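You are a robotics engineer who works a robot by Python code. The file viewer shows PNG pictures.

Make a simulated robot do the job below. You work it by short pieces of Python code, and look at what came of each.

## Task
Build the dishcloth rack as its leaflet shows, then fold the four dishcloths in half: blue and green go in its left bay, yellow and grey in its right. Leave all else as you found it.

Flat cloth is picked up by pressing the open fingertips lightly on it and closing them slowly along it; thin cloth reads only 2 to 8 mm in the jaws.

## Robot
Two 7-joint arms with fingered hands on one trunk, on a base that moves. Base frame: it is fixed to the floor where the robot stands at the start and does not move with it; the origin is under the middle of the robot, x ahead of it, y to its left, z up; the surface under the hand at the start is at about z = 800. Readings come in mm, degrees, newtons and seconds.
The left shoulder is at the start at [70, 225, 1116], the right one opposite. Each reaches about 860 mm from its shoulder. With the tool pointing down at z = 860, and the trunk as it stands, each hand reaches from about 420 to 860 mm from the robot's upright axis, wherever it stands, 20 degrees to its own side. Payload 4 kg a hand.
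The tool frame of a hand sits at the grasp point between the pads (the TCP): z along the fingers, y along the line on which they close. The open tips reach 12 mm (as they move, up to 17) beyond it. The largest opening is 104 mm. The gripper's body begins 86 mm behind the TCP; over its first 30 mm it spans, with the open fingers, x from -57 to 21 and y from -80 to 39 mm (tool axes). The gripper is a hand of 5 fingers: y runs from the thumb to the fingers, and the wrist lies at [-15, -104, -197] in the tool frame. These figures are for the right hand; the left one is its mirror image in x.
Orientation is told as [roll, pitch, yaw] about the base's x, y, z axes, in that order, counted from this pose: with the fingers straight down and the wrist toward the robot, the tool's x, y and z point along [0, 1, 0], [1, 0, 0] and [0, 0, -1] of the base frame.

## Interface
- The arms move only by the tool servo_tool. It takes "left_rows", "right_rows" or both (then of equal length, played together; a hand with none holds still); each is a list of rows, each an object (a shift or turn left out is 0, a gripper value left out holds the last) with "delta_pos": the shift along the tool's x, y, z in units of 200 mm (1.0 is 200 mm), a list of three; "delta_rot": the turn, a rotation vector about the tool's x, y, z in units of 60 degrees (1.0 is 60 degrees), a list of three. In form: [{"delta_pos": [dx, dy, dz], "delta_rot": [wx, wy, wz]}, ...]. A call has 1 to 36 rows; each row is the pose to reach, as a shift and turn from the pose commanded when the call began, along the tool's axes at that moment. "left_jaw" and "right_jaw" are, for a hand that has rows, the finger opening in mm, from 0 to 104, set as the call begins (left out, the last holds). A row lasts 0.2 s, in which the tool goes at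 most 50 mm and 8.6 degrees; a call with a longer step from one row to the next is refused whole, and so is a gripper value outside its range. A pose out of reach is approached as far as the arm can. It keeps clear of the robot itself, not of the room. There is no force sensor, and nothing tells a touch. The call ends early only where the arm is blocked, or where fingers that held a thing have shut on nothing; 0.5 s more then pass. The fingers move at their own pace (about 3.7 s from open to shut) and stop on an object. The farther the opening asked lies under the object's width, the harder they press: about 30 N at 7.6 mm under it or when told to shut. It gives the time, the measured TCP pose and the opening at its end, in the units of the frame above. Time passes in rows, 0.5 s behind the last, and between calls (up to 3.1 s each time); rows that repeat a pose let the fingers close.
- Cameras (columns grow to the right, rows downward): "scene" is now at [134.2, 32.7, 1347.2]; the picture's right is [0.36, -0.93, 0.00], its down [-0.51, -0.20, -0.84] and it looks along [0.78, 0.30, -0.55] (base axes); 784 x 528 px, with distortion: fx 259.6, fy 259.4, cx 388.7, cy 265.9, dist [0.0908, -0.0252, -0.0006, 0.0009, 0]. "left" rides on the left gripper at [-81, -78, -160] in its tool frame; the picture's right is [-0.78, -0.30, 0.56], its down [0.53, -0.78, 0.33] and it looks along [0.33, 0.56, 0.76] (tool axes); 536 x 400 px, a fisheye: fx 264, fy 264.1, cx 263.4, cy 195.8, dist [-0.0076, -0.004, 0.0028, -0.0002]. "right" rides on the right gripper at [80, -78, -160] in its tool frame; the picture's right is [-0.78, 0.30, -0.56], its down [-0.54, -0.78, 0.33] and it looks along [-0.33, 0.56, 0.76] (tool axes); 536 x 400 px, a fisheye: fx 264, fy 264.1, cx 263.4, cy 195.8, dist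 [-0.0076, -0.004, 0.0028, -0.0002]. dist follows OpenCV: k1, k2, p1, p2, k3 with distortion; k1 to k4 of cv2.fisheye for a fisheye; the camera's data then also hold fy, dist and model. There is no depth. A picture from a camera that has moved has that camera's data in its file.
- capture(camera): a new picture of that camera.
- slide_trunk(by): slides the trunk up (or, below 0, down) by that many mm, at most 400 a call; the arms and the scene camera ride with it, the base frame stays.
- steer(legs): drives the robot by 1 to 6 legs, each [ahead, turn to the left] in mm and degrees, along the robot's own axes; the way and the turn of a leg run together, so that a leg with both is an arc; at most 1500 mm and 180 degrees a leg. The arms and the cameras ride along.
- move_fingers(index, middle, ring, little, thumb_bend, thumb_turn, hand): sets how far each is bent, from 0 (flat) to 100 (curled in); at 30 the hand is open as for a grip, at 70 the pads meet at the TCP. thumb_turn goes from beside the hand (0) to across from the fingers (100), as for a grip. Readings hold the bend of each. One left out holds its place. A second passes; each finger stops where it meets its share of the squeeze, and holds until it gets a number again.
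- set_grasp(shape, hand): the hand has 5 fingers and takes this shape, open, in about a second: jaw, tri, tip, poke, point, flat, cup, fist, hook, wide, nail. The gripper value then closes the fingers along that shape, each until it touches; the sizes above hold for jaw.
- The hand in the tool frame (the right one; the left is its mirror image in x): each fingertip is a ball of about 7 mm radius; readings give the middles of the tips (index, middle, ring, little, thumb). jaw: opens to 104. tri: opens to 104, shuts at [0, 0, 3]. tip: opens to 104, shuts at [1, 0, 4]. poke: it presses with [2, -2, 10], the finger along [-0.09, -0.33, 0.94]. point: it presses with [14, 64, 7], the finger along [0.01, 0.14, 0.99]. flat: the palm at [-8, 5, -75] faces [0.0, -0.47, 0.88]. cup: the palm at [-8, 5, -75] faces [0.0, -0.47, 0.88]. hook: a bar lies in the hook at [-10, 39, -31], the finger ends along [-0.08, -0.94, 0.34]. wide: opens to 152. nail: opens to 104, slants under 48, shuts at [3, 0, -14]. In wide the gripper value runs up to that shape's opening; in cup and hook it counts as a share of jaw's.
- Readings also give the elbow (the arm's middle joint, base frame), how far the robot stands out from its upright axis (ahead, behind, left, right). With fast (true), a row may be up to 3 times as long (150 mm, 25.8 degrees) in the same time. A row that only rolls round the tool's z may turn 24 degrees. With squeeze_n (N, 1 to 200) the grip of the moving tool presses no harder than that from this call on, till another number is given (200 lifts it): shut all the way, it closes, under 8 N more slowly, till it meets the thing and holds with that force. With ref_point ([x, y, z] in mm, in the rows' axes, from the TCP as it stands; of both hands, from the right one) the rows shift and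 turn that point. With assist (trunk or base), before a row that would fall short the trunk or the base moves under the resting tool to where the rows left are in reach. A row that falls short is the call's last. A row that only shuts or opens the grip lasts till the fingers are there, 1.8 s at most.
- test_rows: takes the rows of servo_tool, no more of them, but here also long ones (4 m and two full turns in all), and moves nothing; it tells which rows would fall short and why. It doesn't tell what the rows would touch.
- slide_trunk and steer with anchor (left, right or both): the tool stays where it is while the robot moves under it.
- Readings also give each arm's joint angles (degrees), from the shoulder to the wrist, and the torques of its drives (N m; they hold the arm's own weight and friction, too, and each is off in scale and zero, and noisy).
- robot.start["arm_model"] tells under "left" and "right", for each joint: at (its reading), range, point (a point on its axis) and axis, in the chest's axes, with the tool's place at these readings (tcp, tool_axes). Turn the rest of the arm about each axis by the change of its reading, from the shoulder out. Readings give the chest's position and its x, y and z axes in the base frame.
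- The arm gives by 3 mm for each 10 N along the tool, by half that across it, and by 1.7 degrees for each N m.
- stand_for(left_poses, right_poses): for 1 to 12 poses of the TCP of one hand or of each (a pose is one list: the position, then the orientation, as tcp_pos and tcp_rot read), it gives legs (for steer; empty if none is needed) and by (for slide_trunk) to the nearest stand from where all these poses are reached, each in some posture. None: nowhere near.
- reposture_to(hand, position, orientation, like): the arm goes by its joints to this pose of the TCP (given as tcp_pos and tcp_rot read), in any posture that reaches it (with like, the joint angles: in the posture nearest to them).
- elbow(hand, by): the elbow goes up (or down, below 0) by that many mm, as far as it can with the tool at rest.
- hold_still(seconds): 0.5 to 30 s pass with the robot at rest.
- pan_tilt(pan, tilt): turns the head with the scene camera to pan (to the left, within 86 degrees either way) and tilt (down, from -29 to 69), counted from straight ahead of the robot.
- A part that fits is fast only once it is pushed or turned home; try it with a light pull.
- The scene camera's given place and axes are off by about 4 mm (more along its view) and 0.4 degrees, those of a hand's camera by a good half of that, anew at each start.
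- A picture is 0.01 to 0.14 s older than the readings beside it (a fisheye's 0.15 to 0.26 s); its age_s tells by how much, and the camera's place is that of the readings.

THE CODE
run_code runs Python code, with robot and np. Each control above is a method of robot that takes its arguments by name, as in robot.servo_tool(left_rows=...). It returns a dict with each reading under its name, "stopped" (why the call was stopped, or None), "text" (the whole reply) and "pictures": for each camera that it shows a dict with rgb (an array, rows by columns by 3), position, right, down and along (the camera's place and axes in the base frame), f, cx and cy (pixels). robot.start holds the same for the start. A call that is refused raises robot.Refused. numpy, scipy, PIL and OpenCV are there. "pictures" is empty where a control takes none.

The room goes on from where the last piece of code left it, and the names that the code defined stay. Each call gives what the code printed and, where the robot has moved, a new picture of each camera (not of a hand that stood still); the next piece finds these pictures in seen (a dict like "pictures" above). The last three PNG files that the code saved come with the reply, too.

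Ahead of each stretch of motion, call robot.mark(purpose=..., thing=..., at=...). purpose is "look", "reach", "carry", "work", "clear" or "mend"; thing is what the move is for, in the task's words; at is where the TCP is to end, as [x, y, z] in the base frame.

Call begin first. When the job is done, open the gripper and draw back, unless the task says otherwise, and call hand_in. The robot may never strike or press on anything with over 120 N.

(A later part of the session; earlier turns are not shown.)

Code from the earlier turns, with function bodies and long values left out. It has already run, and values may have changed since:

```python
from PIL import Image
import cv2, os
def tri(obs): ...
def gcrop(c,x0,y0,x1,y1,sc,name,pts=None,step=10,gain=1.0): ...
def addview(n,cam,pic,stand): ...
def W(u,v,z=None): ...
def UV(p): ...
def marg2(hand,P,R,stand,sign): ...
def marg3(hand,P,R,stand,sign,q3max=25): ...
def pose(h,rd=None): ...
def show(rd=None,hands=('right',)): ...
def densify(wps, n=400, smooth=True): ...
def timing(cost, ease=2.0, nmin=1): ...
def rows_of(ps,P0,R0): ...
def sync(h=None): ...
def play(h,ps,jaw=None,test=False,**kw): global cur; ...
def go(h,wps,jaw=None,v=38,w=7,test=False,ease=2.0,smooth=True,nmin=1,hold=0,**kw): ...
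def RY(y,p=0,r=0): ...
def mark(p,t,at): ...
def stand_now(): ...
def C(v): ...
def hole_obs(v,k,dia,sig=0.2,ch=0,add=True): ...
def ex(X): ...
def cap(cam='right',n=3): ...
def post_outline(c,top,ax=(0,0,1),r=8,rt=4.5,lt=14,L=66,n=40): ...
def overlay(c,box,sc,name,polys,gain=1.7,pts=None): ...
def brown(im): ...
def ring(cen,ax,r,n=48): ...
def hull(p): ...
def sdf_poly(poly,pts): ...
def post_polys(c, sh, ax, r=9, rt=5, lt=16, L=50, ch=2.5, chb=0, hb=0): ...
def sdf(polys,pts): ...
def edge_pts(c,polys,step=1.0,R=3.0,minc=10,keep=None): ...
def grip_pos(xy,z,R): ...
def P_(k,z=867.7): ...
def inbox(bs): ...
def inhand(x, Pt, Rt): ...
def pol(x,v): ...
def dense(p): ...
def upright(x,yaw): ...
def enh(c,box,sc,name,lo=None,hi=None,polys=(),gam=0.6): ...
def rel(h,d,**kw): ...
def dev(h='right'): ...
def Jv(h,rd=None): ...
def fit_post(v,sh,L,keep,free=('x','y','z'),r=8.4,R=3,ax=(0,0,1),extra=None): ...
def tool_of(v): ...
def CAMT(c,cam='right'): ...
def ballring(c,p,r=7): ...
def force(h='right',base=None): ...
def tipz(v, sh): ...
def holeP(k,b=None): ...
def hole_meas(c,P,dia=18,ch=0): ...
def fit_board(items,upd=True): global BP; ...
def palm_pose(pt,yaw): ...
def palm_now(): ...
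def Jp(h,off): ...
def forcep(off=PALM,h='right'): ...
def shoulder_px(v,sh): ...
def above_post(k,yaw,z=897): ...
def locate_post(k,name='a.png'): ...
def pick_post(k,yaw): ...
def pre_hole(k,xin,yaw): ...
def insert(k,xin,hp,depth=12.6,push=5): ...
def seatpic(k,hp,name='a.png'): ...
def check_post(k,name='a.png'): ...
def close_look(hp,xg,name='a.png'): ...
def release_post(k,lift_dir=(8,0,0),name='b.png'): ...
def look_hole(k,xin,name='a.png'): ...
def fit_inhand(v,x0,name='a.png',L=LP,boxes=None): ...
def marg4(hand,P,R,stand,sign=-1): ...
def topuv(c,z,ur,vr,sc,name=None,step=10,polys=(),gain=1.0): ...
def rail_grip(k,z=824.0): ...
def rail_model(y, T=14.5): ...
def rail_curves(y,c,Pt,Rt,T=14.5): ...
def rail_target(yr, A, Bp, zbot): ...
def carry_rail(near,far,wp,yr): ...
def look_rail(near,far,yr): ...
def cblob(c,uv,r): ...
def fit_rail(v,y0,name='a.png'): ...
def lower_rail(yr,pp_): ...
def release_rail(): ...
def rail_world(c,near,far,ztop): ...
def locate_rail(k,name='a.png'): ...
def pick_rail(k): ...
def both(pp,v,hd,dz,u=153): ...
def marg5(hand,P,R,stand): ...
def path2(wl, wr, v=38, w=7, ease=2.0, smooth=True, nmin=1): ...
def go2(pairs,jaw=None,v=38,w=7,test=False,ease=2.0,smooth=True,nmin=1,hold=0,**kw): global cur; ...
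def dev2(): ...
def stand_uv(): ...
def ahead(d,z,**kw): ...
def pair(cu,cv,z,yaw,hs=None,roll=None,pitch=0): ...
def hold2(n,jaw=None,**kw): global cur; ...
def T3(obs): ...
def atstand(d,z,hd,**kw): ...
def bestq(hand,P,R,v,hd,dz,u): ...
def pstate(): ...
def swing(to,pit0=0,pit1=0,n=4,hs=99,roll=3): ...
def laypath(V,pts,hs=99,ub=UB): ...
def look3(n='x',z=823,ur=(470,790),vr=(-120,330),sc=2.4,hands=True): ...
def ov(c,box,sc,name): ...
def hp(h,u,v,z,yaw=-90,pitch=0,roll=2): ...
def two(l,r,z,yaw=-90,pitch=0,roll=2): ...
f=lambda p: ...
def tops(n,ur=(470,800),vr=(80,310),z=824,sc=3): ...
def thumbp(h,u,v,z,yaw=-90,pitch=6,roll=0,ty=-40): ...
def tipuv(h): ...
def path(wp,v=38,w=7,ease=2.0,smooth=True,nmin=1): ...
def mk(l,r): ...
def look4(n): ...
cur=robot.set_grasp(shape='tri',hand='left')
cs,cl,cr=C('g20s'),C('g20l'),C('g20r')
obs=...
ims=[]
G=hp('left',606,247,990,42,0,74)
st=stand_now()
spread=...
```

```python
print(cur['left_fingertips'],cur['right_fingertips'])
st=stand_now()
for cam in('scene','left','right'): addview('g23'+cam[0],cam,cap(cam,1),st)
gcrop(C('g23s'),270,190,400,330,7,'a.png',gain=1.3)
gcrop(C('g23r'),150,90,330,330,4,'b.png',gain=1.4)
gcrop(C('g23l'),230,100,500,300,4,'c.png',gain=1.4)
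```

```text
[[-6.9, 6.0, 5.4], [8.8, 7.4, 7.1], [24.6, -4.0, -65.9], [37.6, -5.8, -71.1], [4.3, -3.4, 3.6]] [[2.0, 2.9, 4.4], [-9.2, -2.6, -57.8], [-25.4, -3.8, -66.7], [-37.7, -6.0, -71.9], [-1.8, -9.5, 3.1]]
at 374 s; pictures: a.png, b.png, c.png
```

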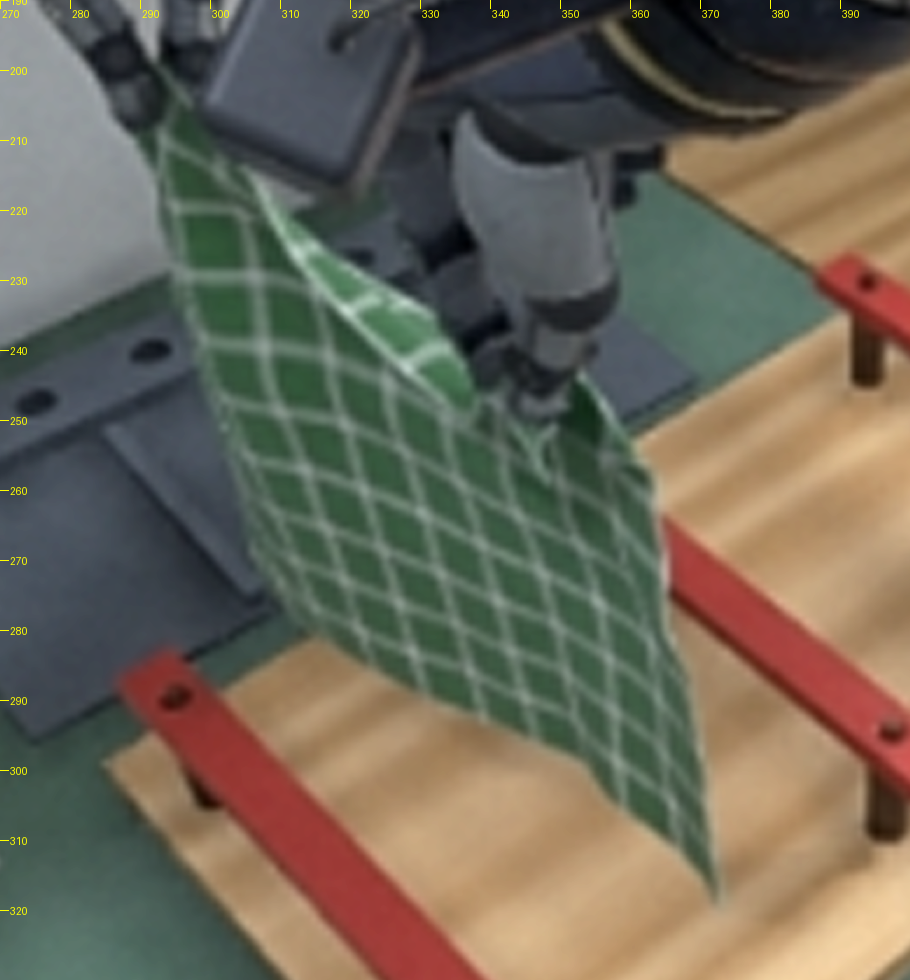

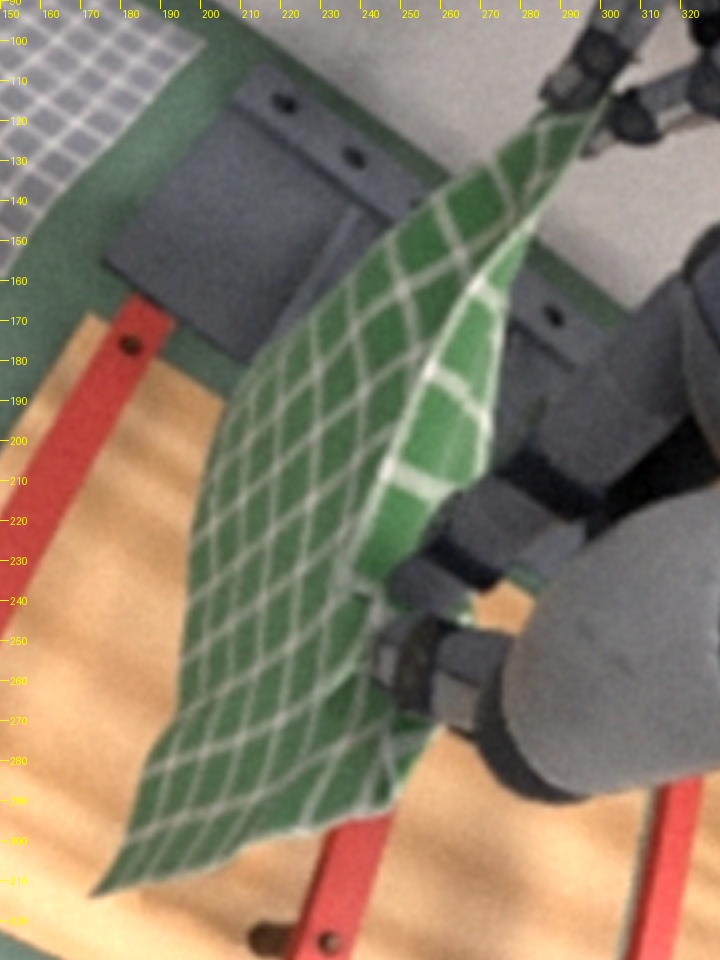

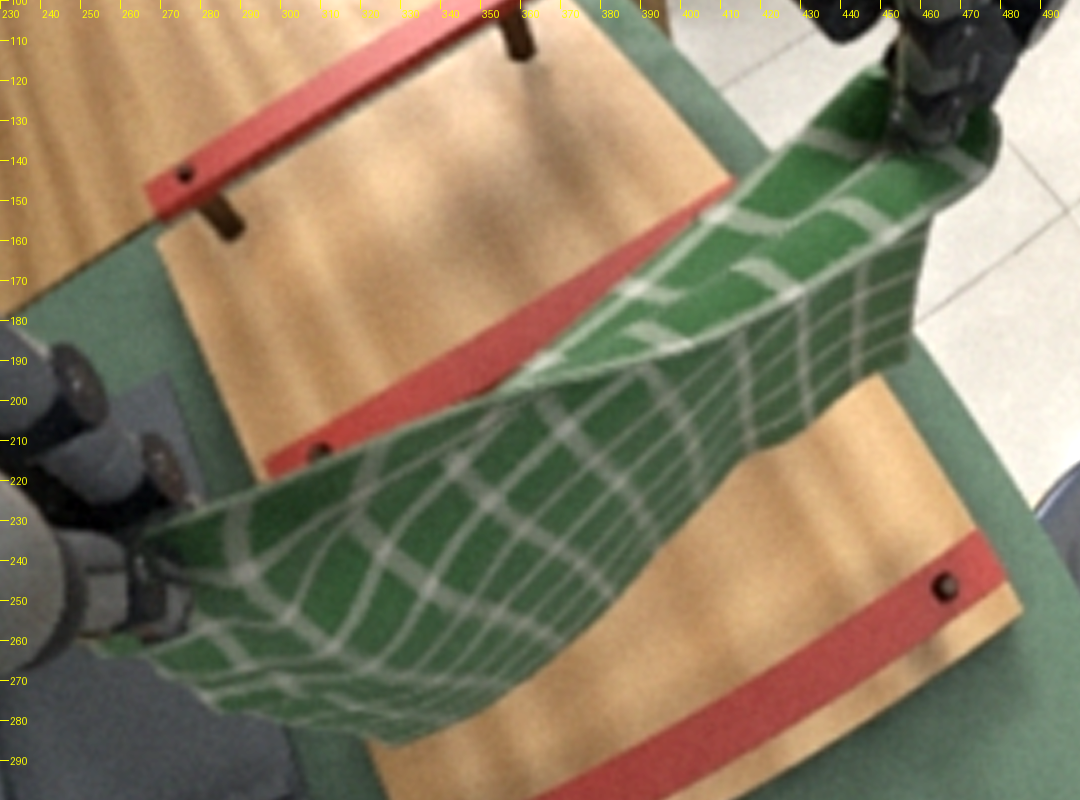

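```python
cs,cl,cr=C('g23s'),C('g23l'),C('g23r')
obs=dict(D0=[(cs,(372.6,319)),(cr,(172.5,313.5)),(cl,(456.5,189.5))],D1=[(cs,(366,311)),(cr,(181,300)),(cl,(444,194))],D2=[(cs,(358.5,305)),(cr,(185.5,283)),(cl,(431,205))],D3=[(cs,(353,299)),(cr,(194,270)),(cl,(417,213))],
 D4=[(cs,(346,295.5)),(cr,(194.5,256)),(cl,(406,224))],D5=[(cs,(338,292.5)),(cr,(196,243)),(cl,(394,236))],D6=[(cs,(330,289)),(cl,(383,249))],D7=[(cs,(321.5,284.5)),(cl,(370,260))],D8=[(cs,(314,280.5)),(cl,(356,272))],D9=[(cs,(309,276)),(cl,(341,281))],D10=[(cs,(305.5,268)),(cl,(328,286))],
 A=[(cs,(348,257.5)),(cr,(230,264))])
for n,o in obs.items():
    P,e=tri(o); print(n,UV(P),np.round(e,1))
```

```text
D0 [505.82 207.04 911.97] [ 0.2 -0.5  0.3  0.4  0.3  0.7]
D1 [528.91 204.08 917.39] [ 1.1 -0.6  0.6  0.   0.8  1.2]
D2 [555.19 206.43 915.77] [ 0.8 -0.3  0.9  0.1  0.8  1.1]
D3 [579.62 203.17 913.91] [ 1.  -0.5 -0.1 -0.3  0.2  0.4]
D4 [601.66 208.52 910.44] [ 0.9 -0.1  0.8 -0.1  0.6  0.9]
D5 [625.33 213.51 904.71] [ 1.9  0.1  0.8 -0.7  0.8  1. ]
D6 [649.34 222.36 908.64] [ 1.2 -0.8  0.3  0.8]
D7 [673.36 228.76 912.94] [ 1.9 -1.2  0.4  1.2]
D8 [699.06 234.52 911.94] [ 2.  -1.2  0.4  1.3]
D9 [724.89 235.29 908.45] [ 1.6 -0.9  0.3  1. ]
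D10 [742.16 234.97 923.5 ] [ 0.4 -0.2  0.1  0.2]
A [ 534.04  230.13 1104.5 ] [-0.  0.  0.  0.]
at 374 s; pictures: none, as the robot has not moved
```

```python
def cp(vr,vl,z,du=0): return mk(hp('left',727+du,vl,z-2,-90,0,3),hp('right',549+du,vr,z,0,3,0))
seq=[cp(262,243,1085,3),cp(270,248,1040,3),cp(246,230,1016,3),cp(204,194,978,3)]
mark('mend','green dishcloth',seq[-1]['right'][0])
if go2(seq,test=True): go2(seq,v=13,hold=2)
dev2()
look3('g24',vr=(60,380),sc=3); tops('g24')
```

```text
every row is in reach
left [728.9  193.85 975.5 ] dev [-1.1  -0.15 -0.5 ] w 0.0 q [ 71  29 -64  71  83 -66 -19]
right [554.19 203.68 978.1 ] dev [ 2.19 -0.32  0.1 ] w 0.0 q [  98   29 -107  113   54  -51   64]
t 377.8 None
at 378 s; pictures: scene, right, left, h.png, t.png
```

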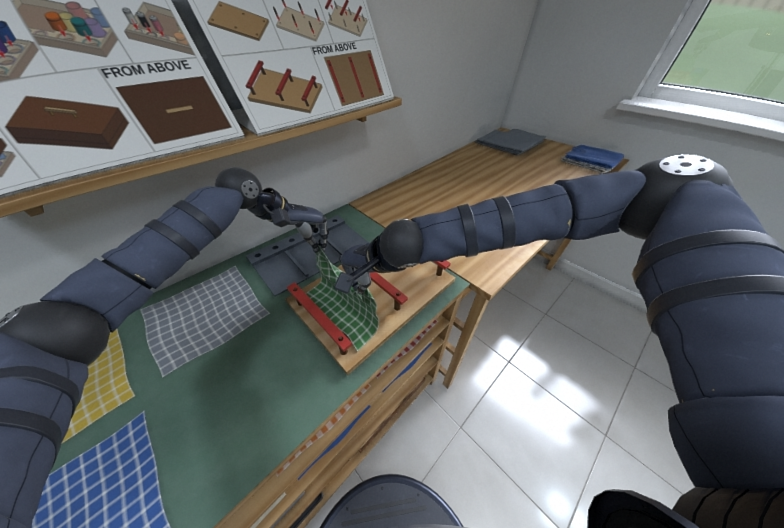

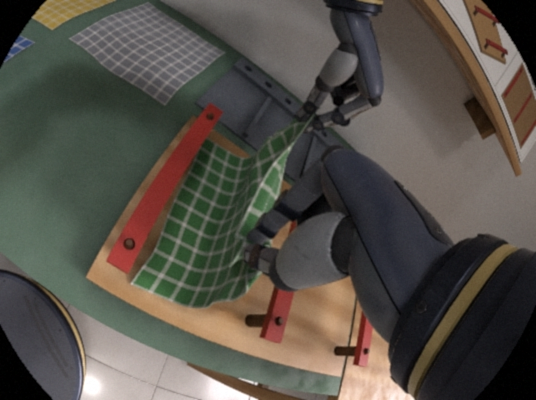

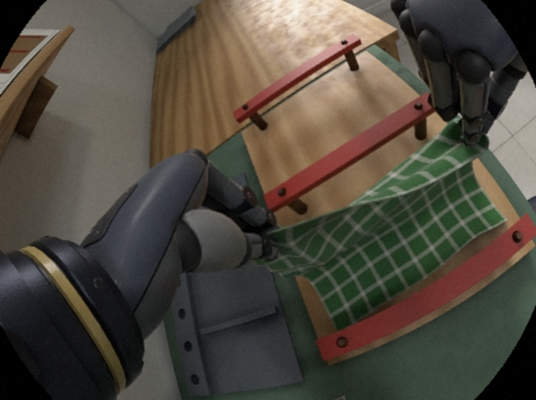

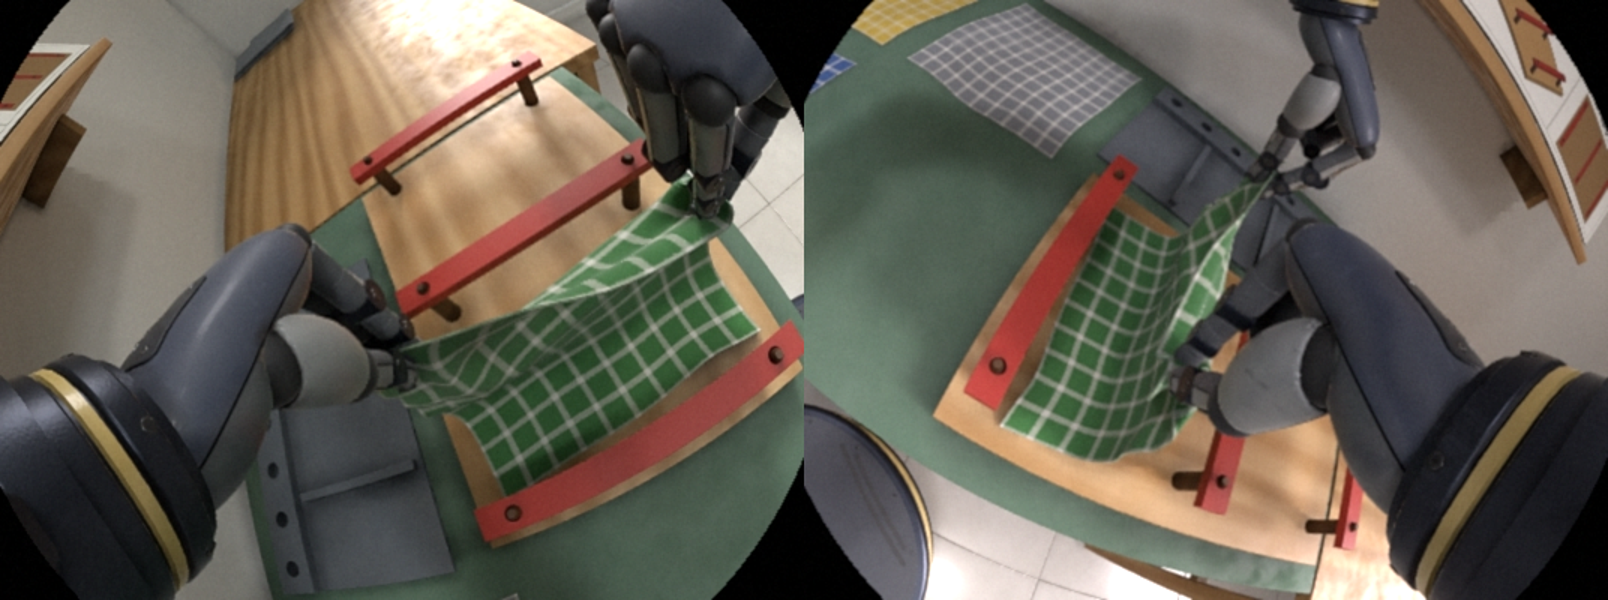

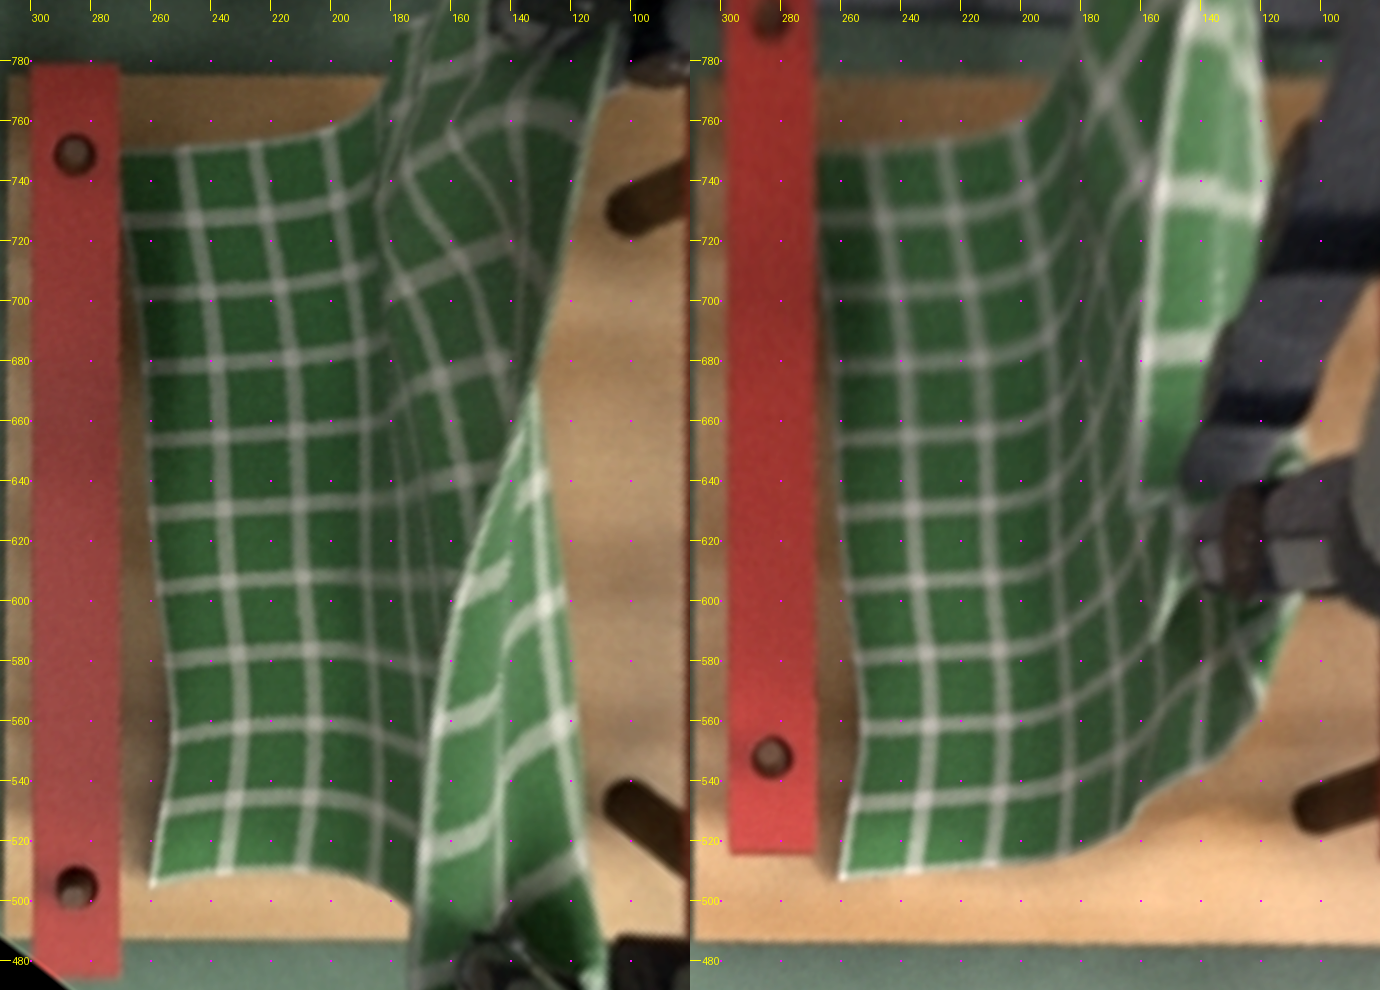

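```python
seq=[mk(hp('left',730,150,948,-90,0,3),hp('right',553,172,948,0,3,0)),mk(hp('left',730,118,922,-90,0,3),hp('right',555,142,920,0,3,0))]
mark('mend','green dishcloth',seq[-1]['right'][0])
if go2(seq,test=True): go2(seq,v=13,hold=2)
dev2()
look3('g25',vr=(60,380),sc=3); tops('g25')
```

```text
every row is in reach
left [728.76 118.29 921.4 ] dev [-1.24  0.29 -0.6 ] w 0.0 q [ 71  13 -66  48  82 -59 -28]
right [557.  141.7 920. ] dev [ 2.  -0.3 -0. ] w 0.0 q [  91   34 -111  106   51  -42   56]
t 380.9 None
at 381 s; pictures: scene, right, left, h.png, t.png
```

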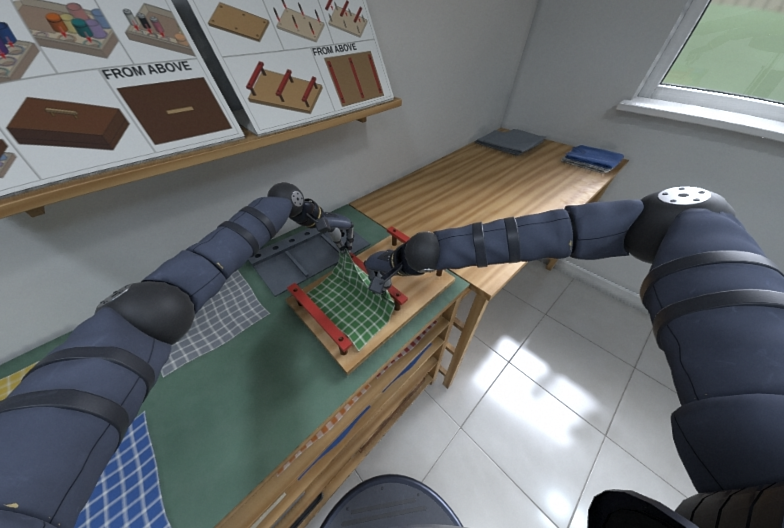

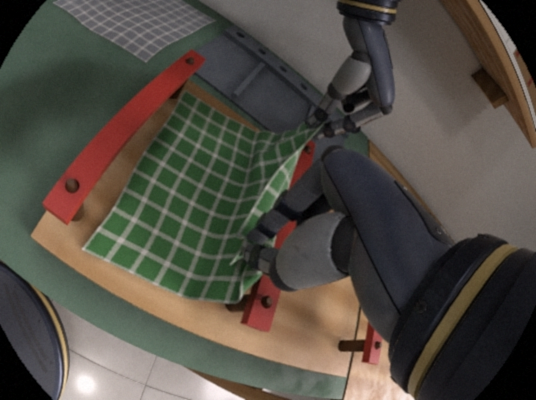

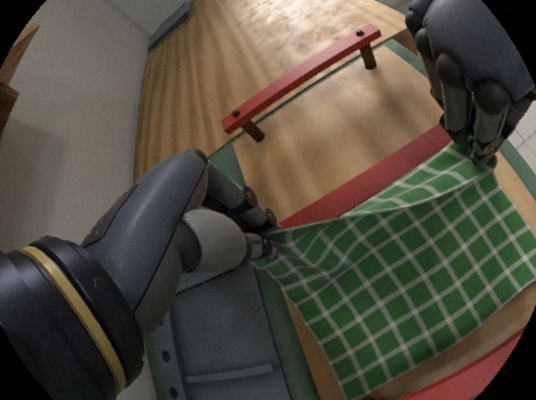

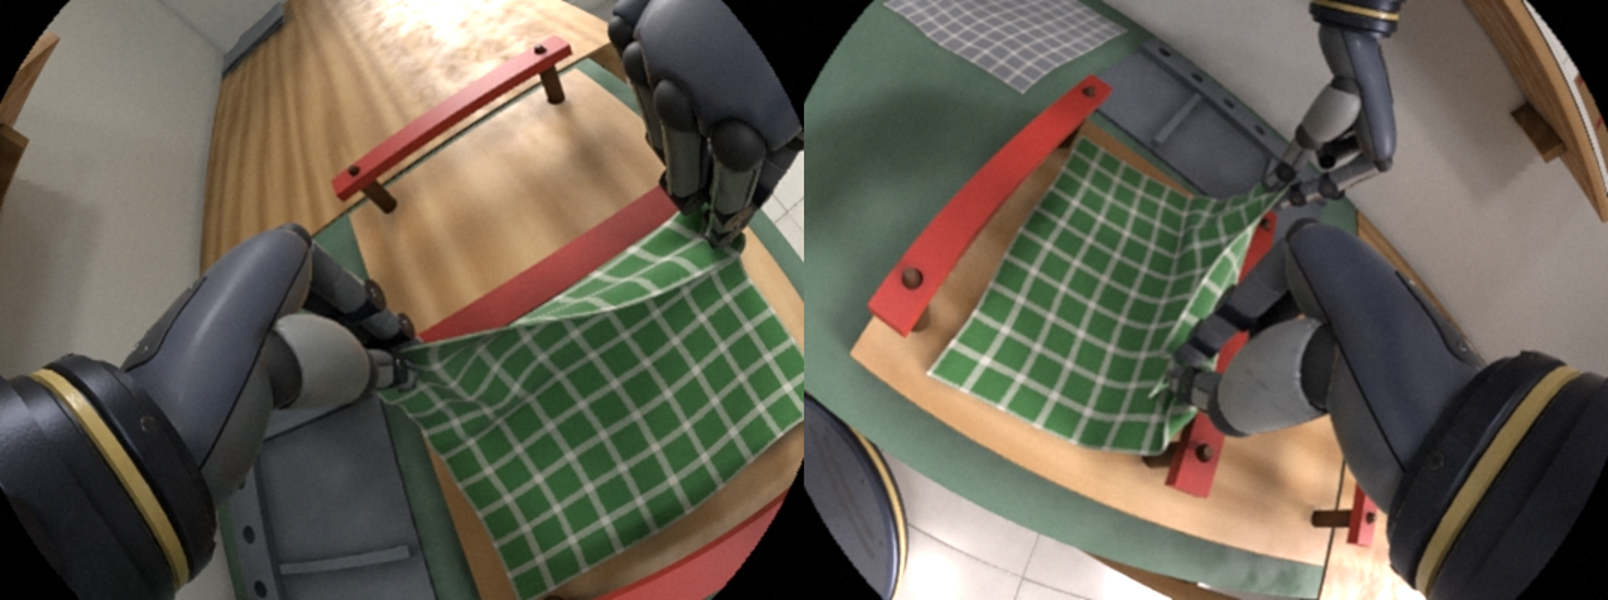

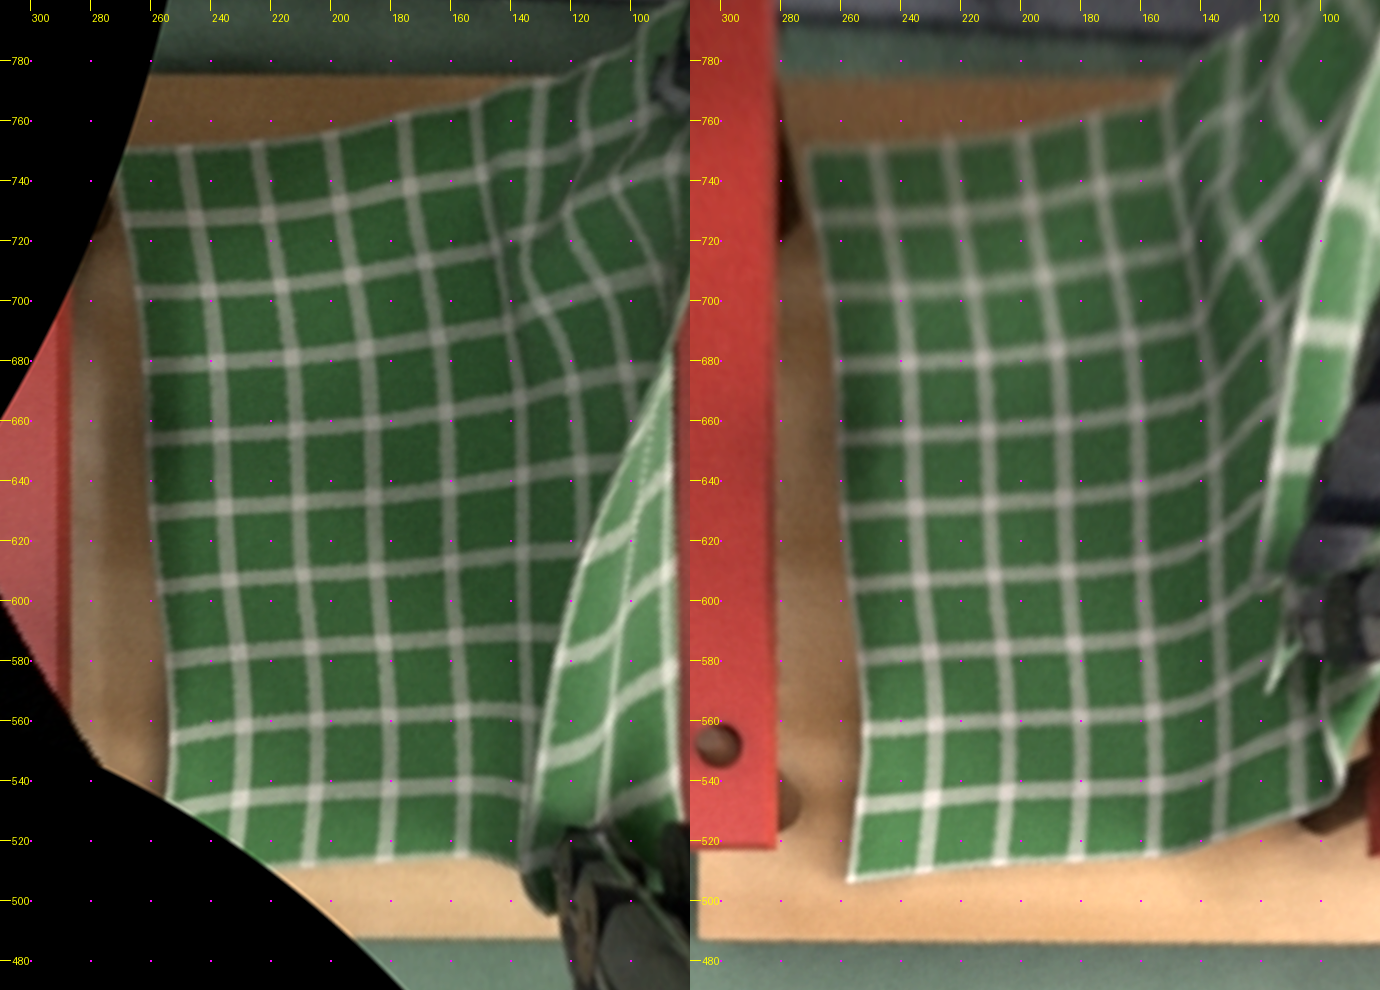

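```python
seq=[mk(hp('left',730,92,920,-90,0,3),hp('right',556,134,914,0,3,0))]
seq2=[mk(hp('left',729,150,914,-90,0,3),hp('right',554,165,910,0,3,0)),mk(hp('left',728,195,890,-90,0,3),hp('right',552,200,888,0,3,0))]
mark('mend','green dishcloth',seq2[-1]['right'][0])
if go2(seq+seq2,test=True):
    go2(seq,v=10); go2(seq2,v=14,hold=2)
dev2()
look3('g26',vr=(60,380),sc=3); tops('g26')
```

```text
every row is in reach
left [726.8  194.58 889.3 ] dev [-1.2  -0.42 -0.7 ] w 0.0 q [ 64  28 -66  67  81 -57 -24]
right [553.68 200.11 888.3 ] dev [1.68 0.11 0.3 ] w 0.0 q [  85   28 -110  108   40  -48   67]
t 385.0 None
at 385 s; pictures: scene, right, left, h.png, t.png
```

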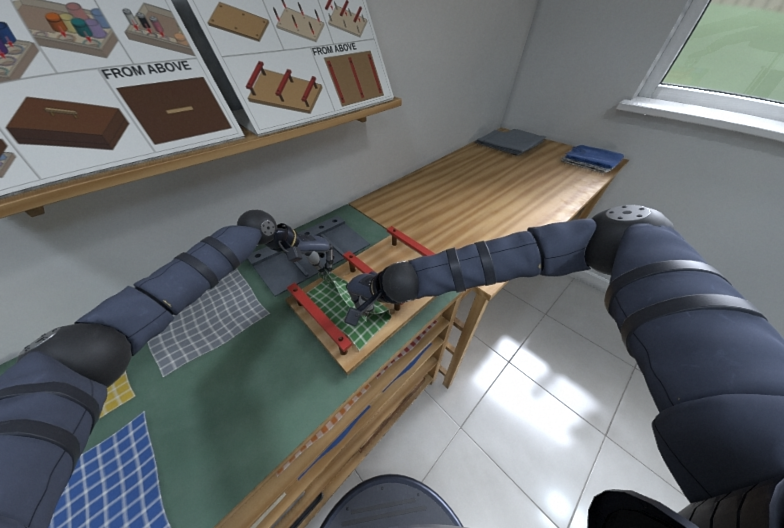

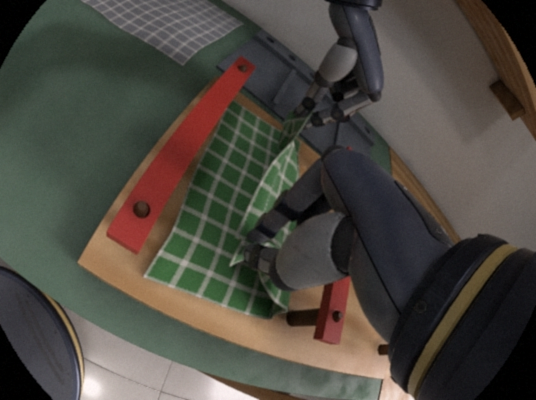

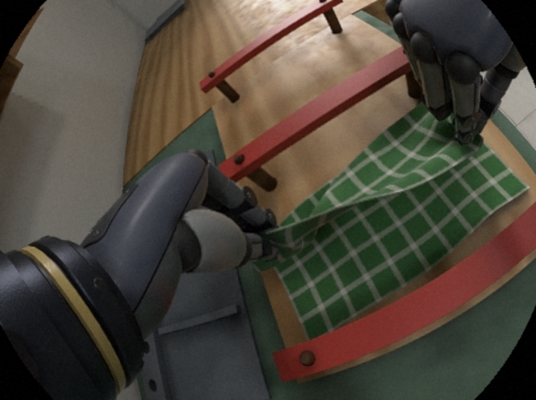

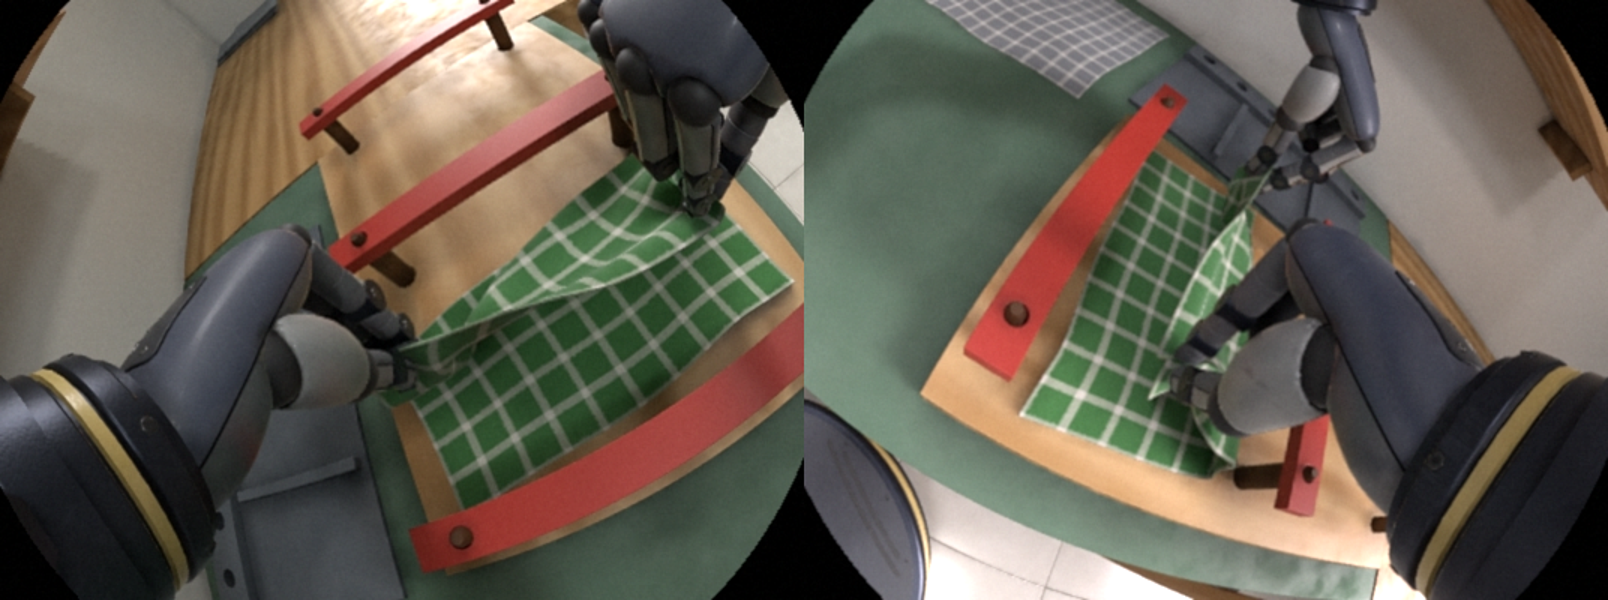

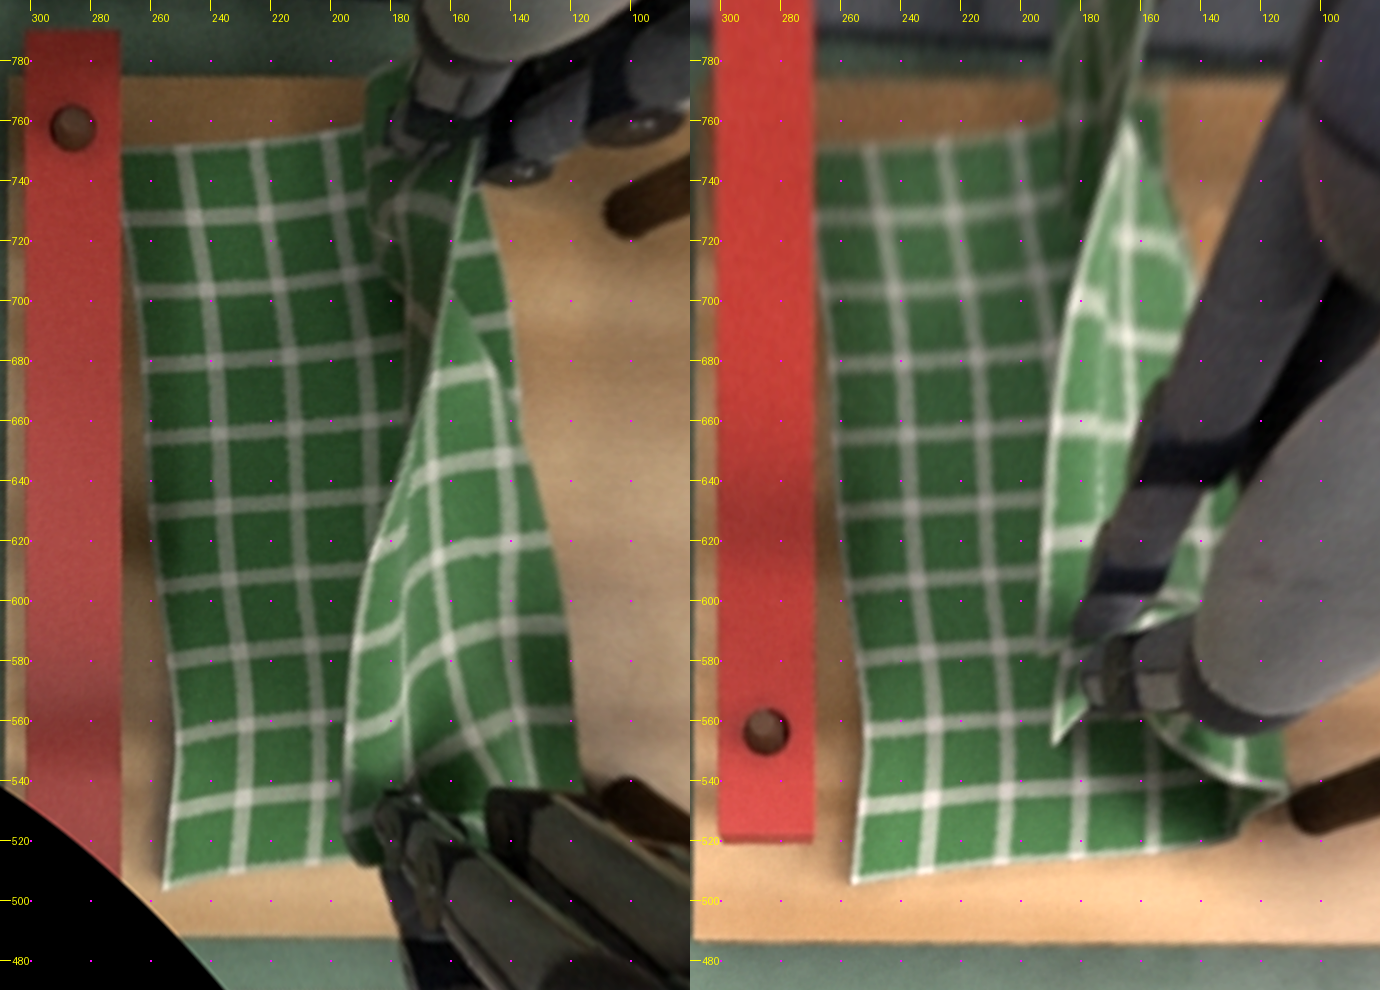

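```python
seq=[mk(hp('left',728,215,882,-90,7,3),hp('right',551,222,870,0,2,0)),mk(hp('left',727,229,872,-90,12,3),hp('right',549,236,850,0,1.5,0))]
mark('mend','green dishcloth',seq[-1]['right'][0])
if go2(seq,test=True): go2(seq,v=10,hold=2)
dev2()
look3('g27',vr=(60,380),sc=3); tops('g27')
```

```text
every row is in reach
left [724.83 228.34 870.2 ] dev [-2.17 -0.66 -1.8 ] w 0.0 q [ 53  37 -60  76  87 -46 -33]
right [551.12 236.02 851.4 ] dev [2.12 0.02 1.4 ] w 0.0 q [  80   22 -110  106   35  -51   72]
t 387.1 None
at 387 s; pictures: scene, right, left, h.png, t.png
```

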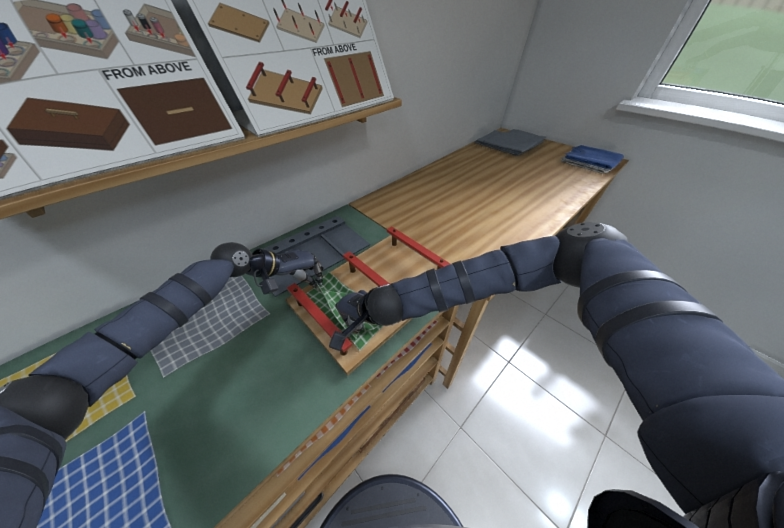

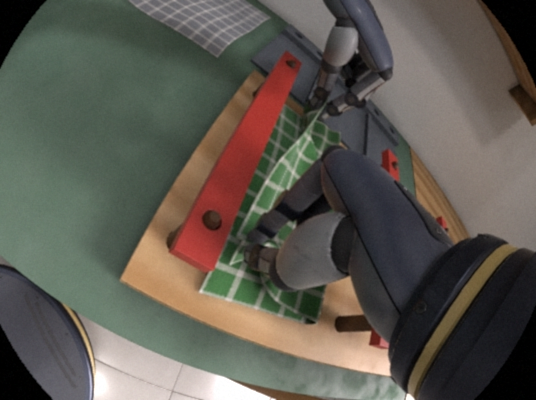

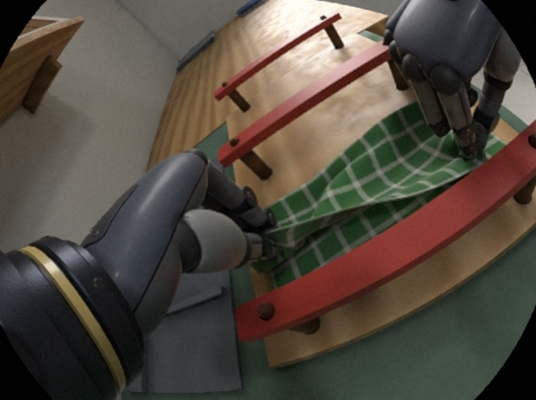

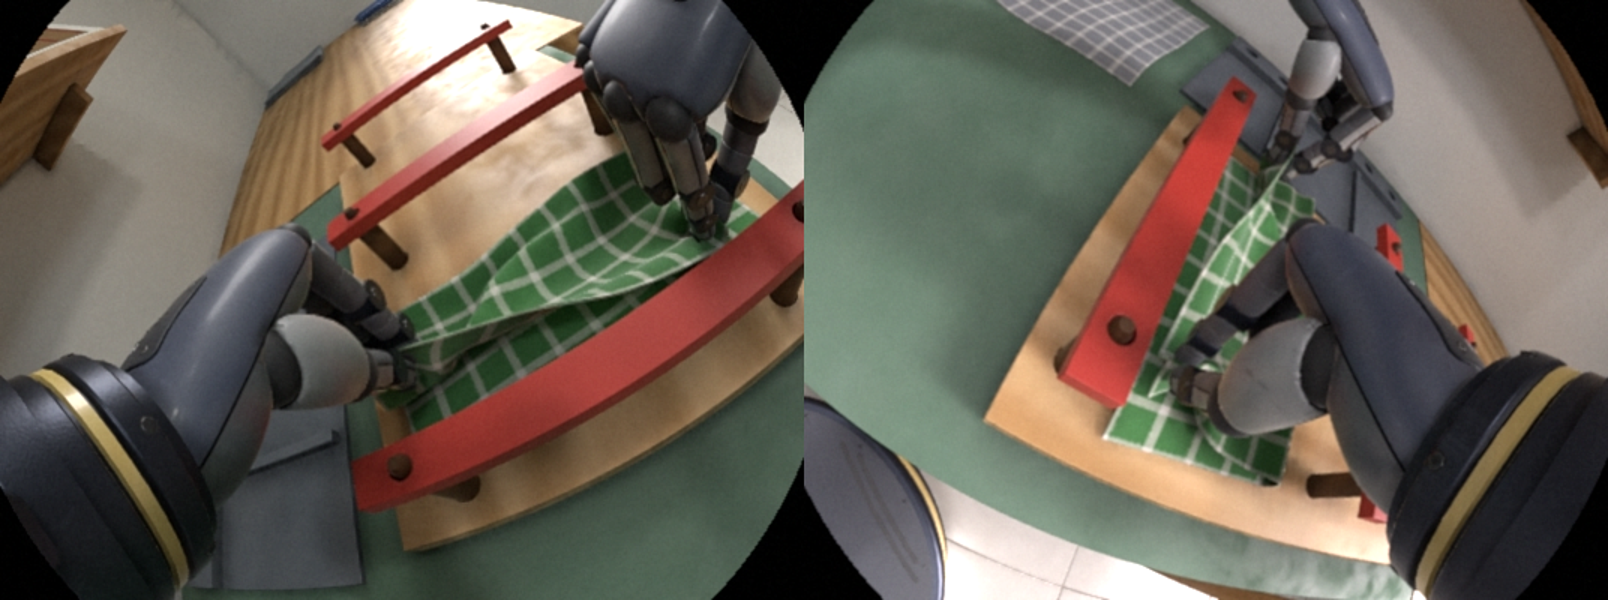

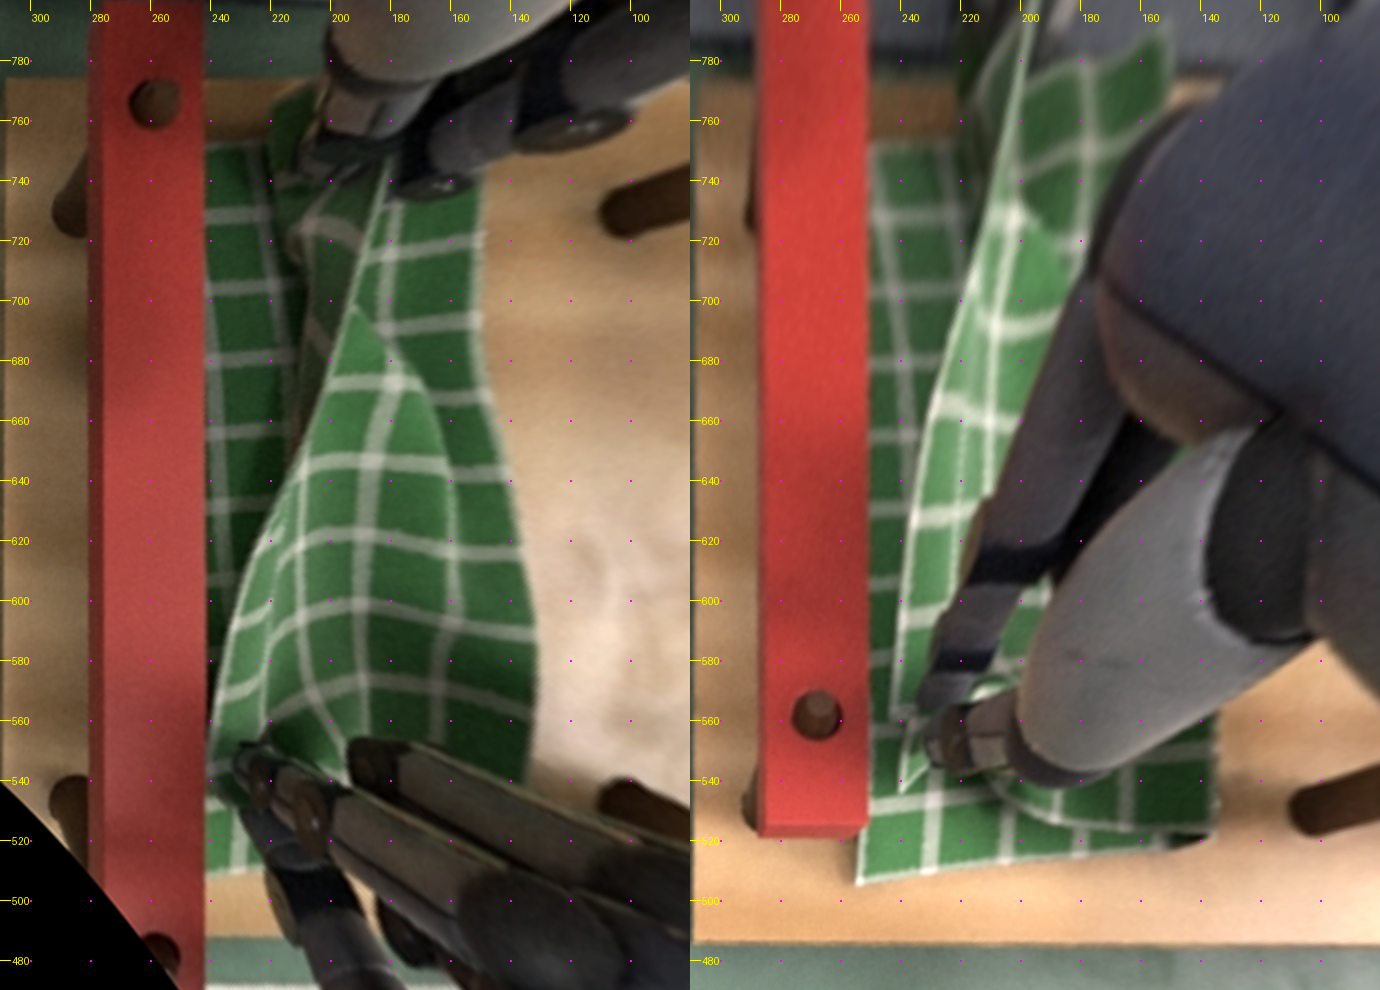

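```python
mark('clear','green dishcloth',W(728,232,915))
go('left',[hp('left',728,232,878,-90,12,3)],jaw=22,v=3,hold=2)
go('left',[hp('left',728,238,900,-90,10,3),hp('left',728,232,935,-90,4,3)],v=14)
go('right',[hp('right',545,238,839,0,1.5,0)],v=6)
go('right',[hp('right',539,238,839,0,1.5,0)],jaw=44,v=2,hold=3)
go('right',[hp('right',545,228,900,0,1.5,0)],v=18,hold=2)
dev2()
look3('g28',vr=(60,380),sc=3); tops('g28')
```

```text
left [728.53 231.98 934.7 ] dev [ 0.53 -0.02 -0.3 ] w 23.8 q [ 63  37 -63  79  84 -57 -21]
right [545.33 228.52 899.9 ] dev [ 0.33  0.52 -0.1 ] w 45.4 q [  86   25 -108  111   42  -53   69]
t 396.2 None
at 396 s; pictures: scene, right, left, h.png, t.png
```

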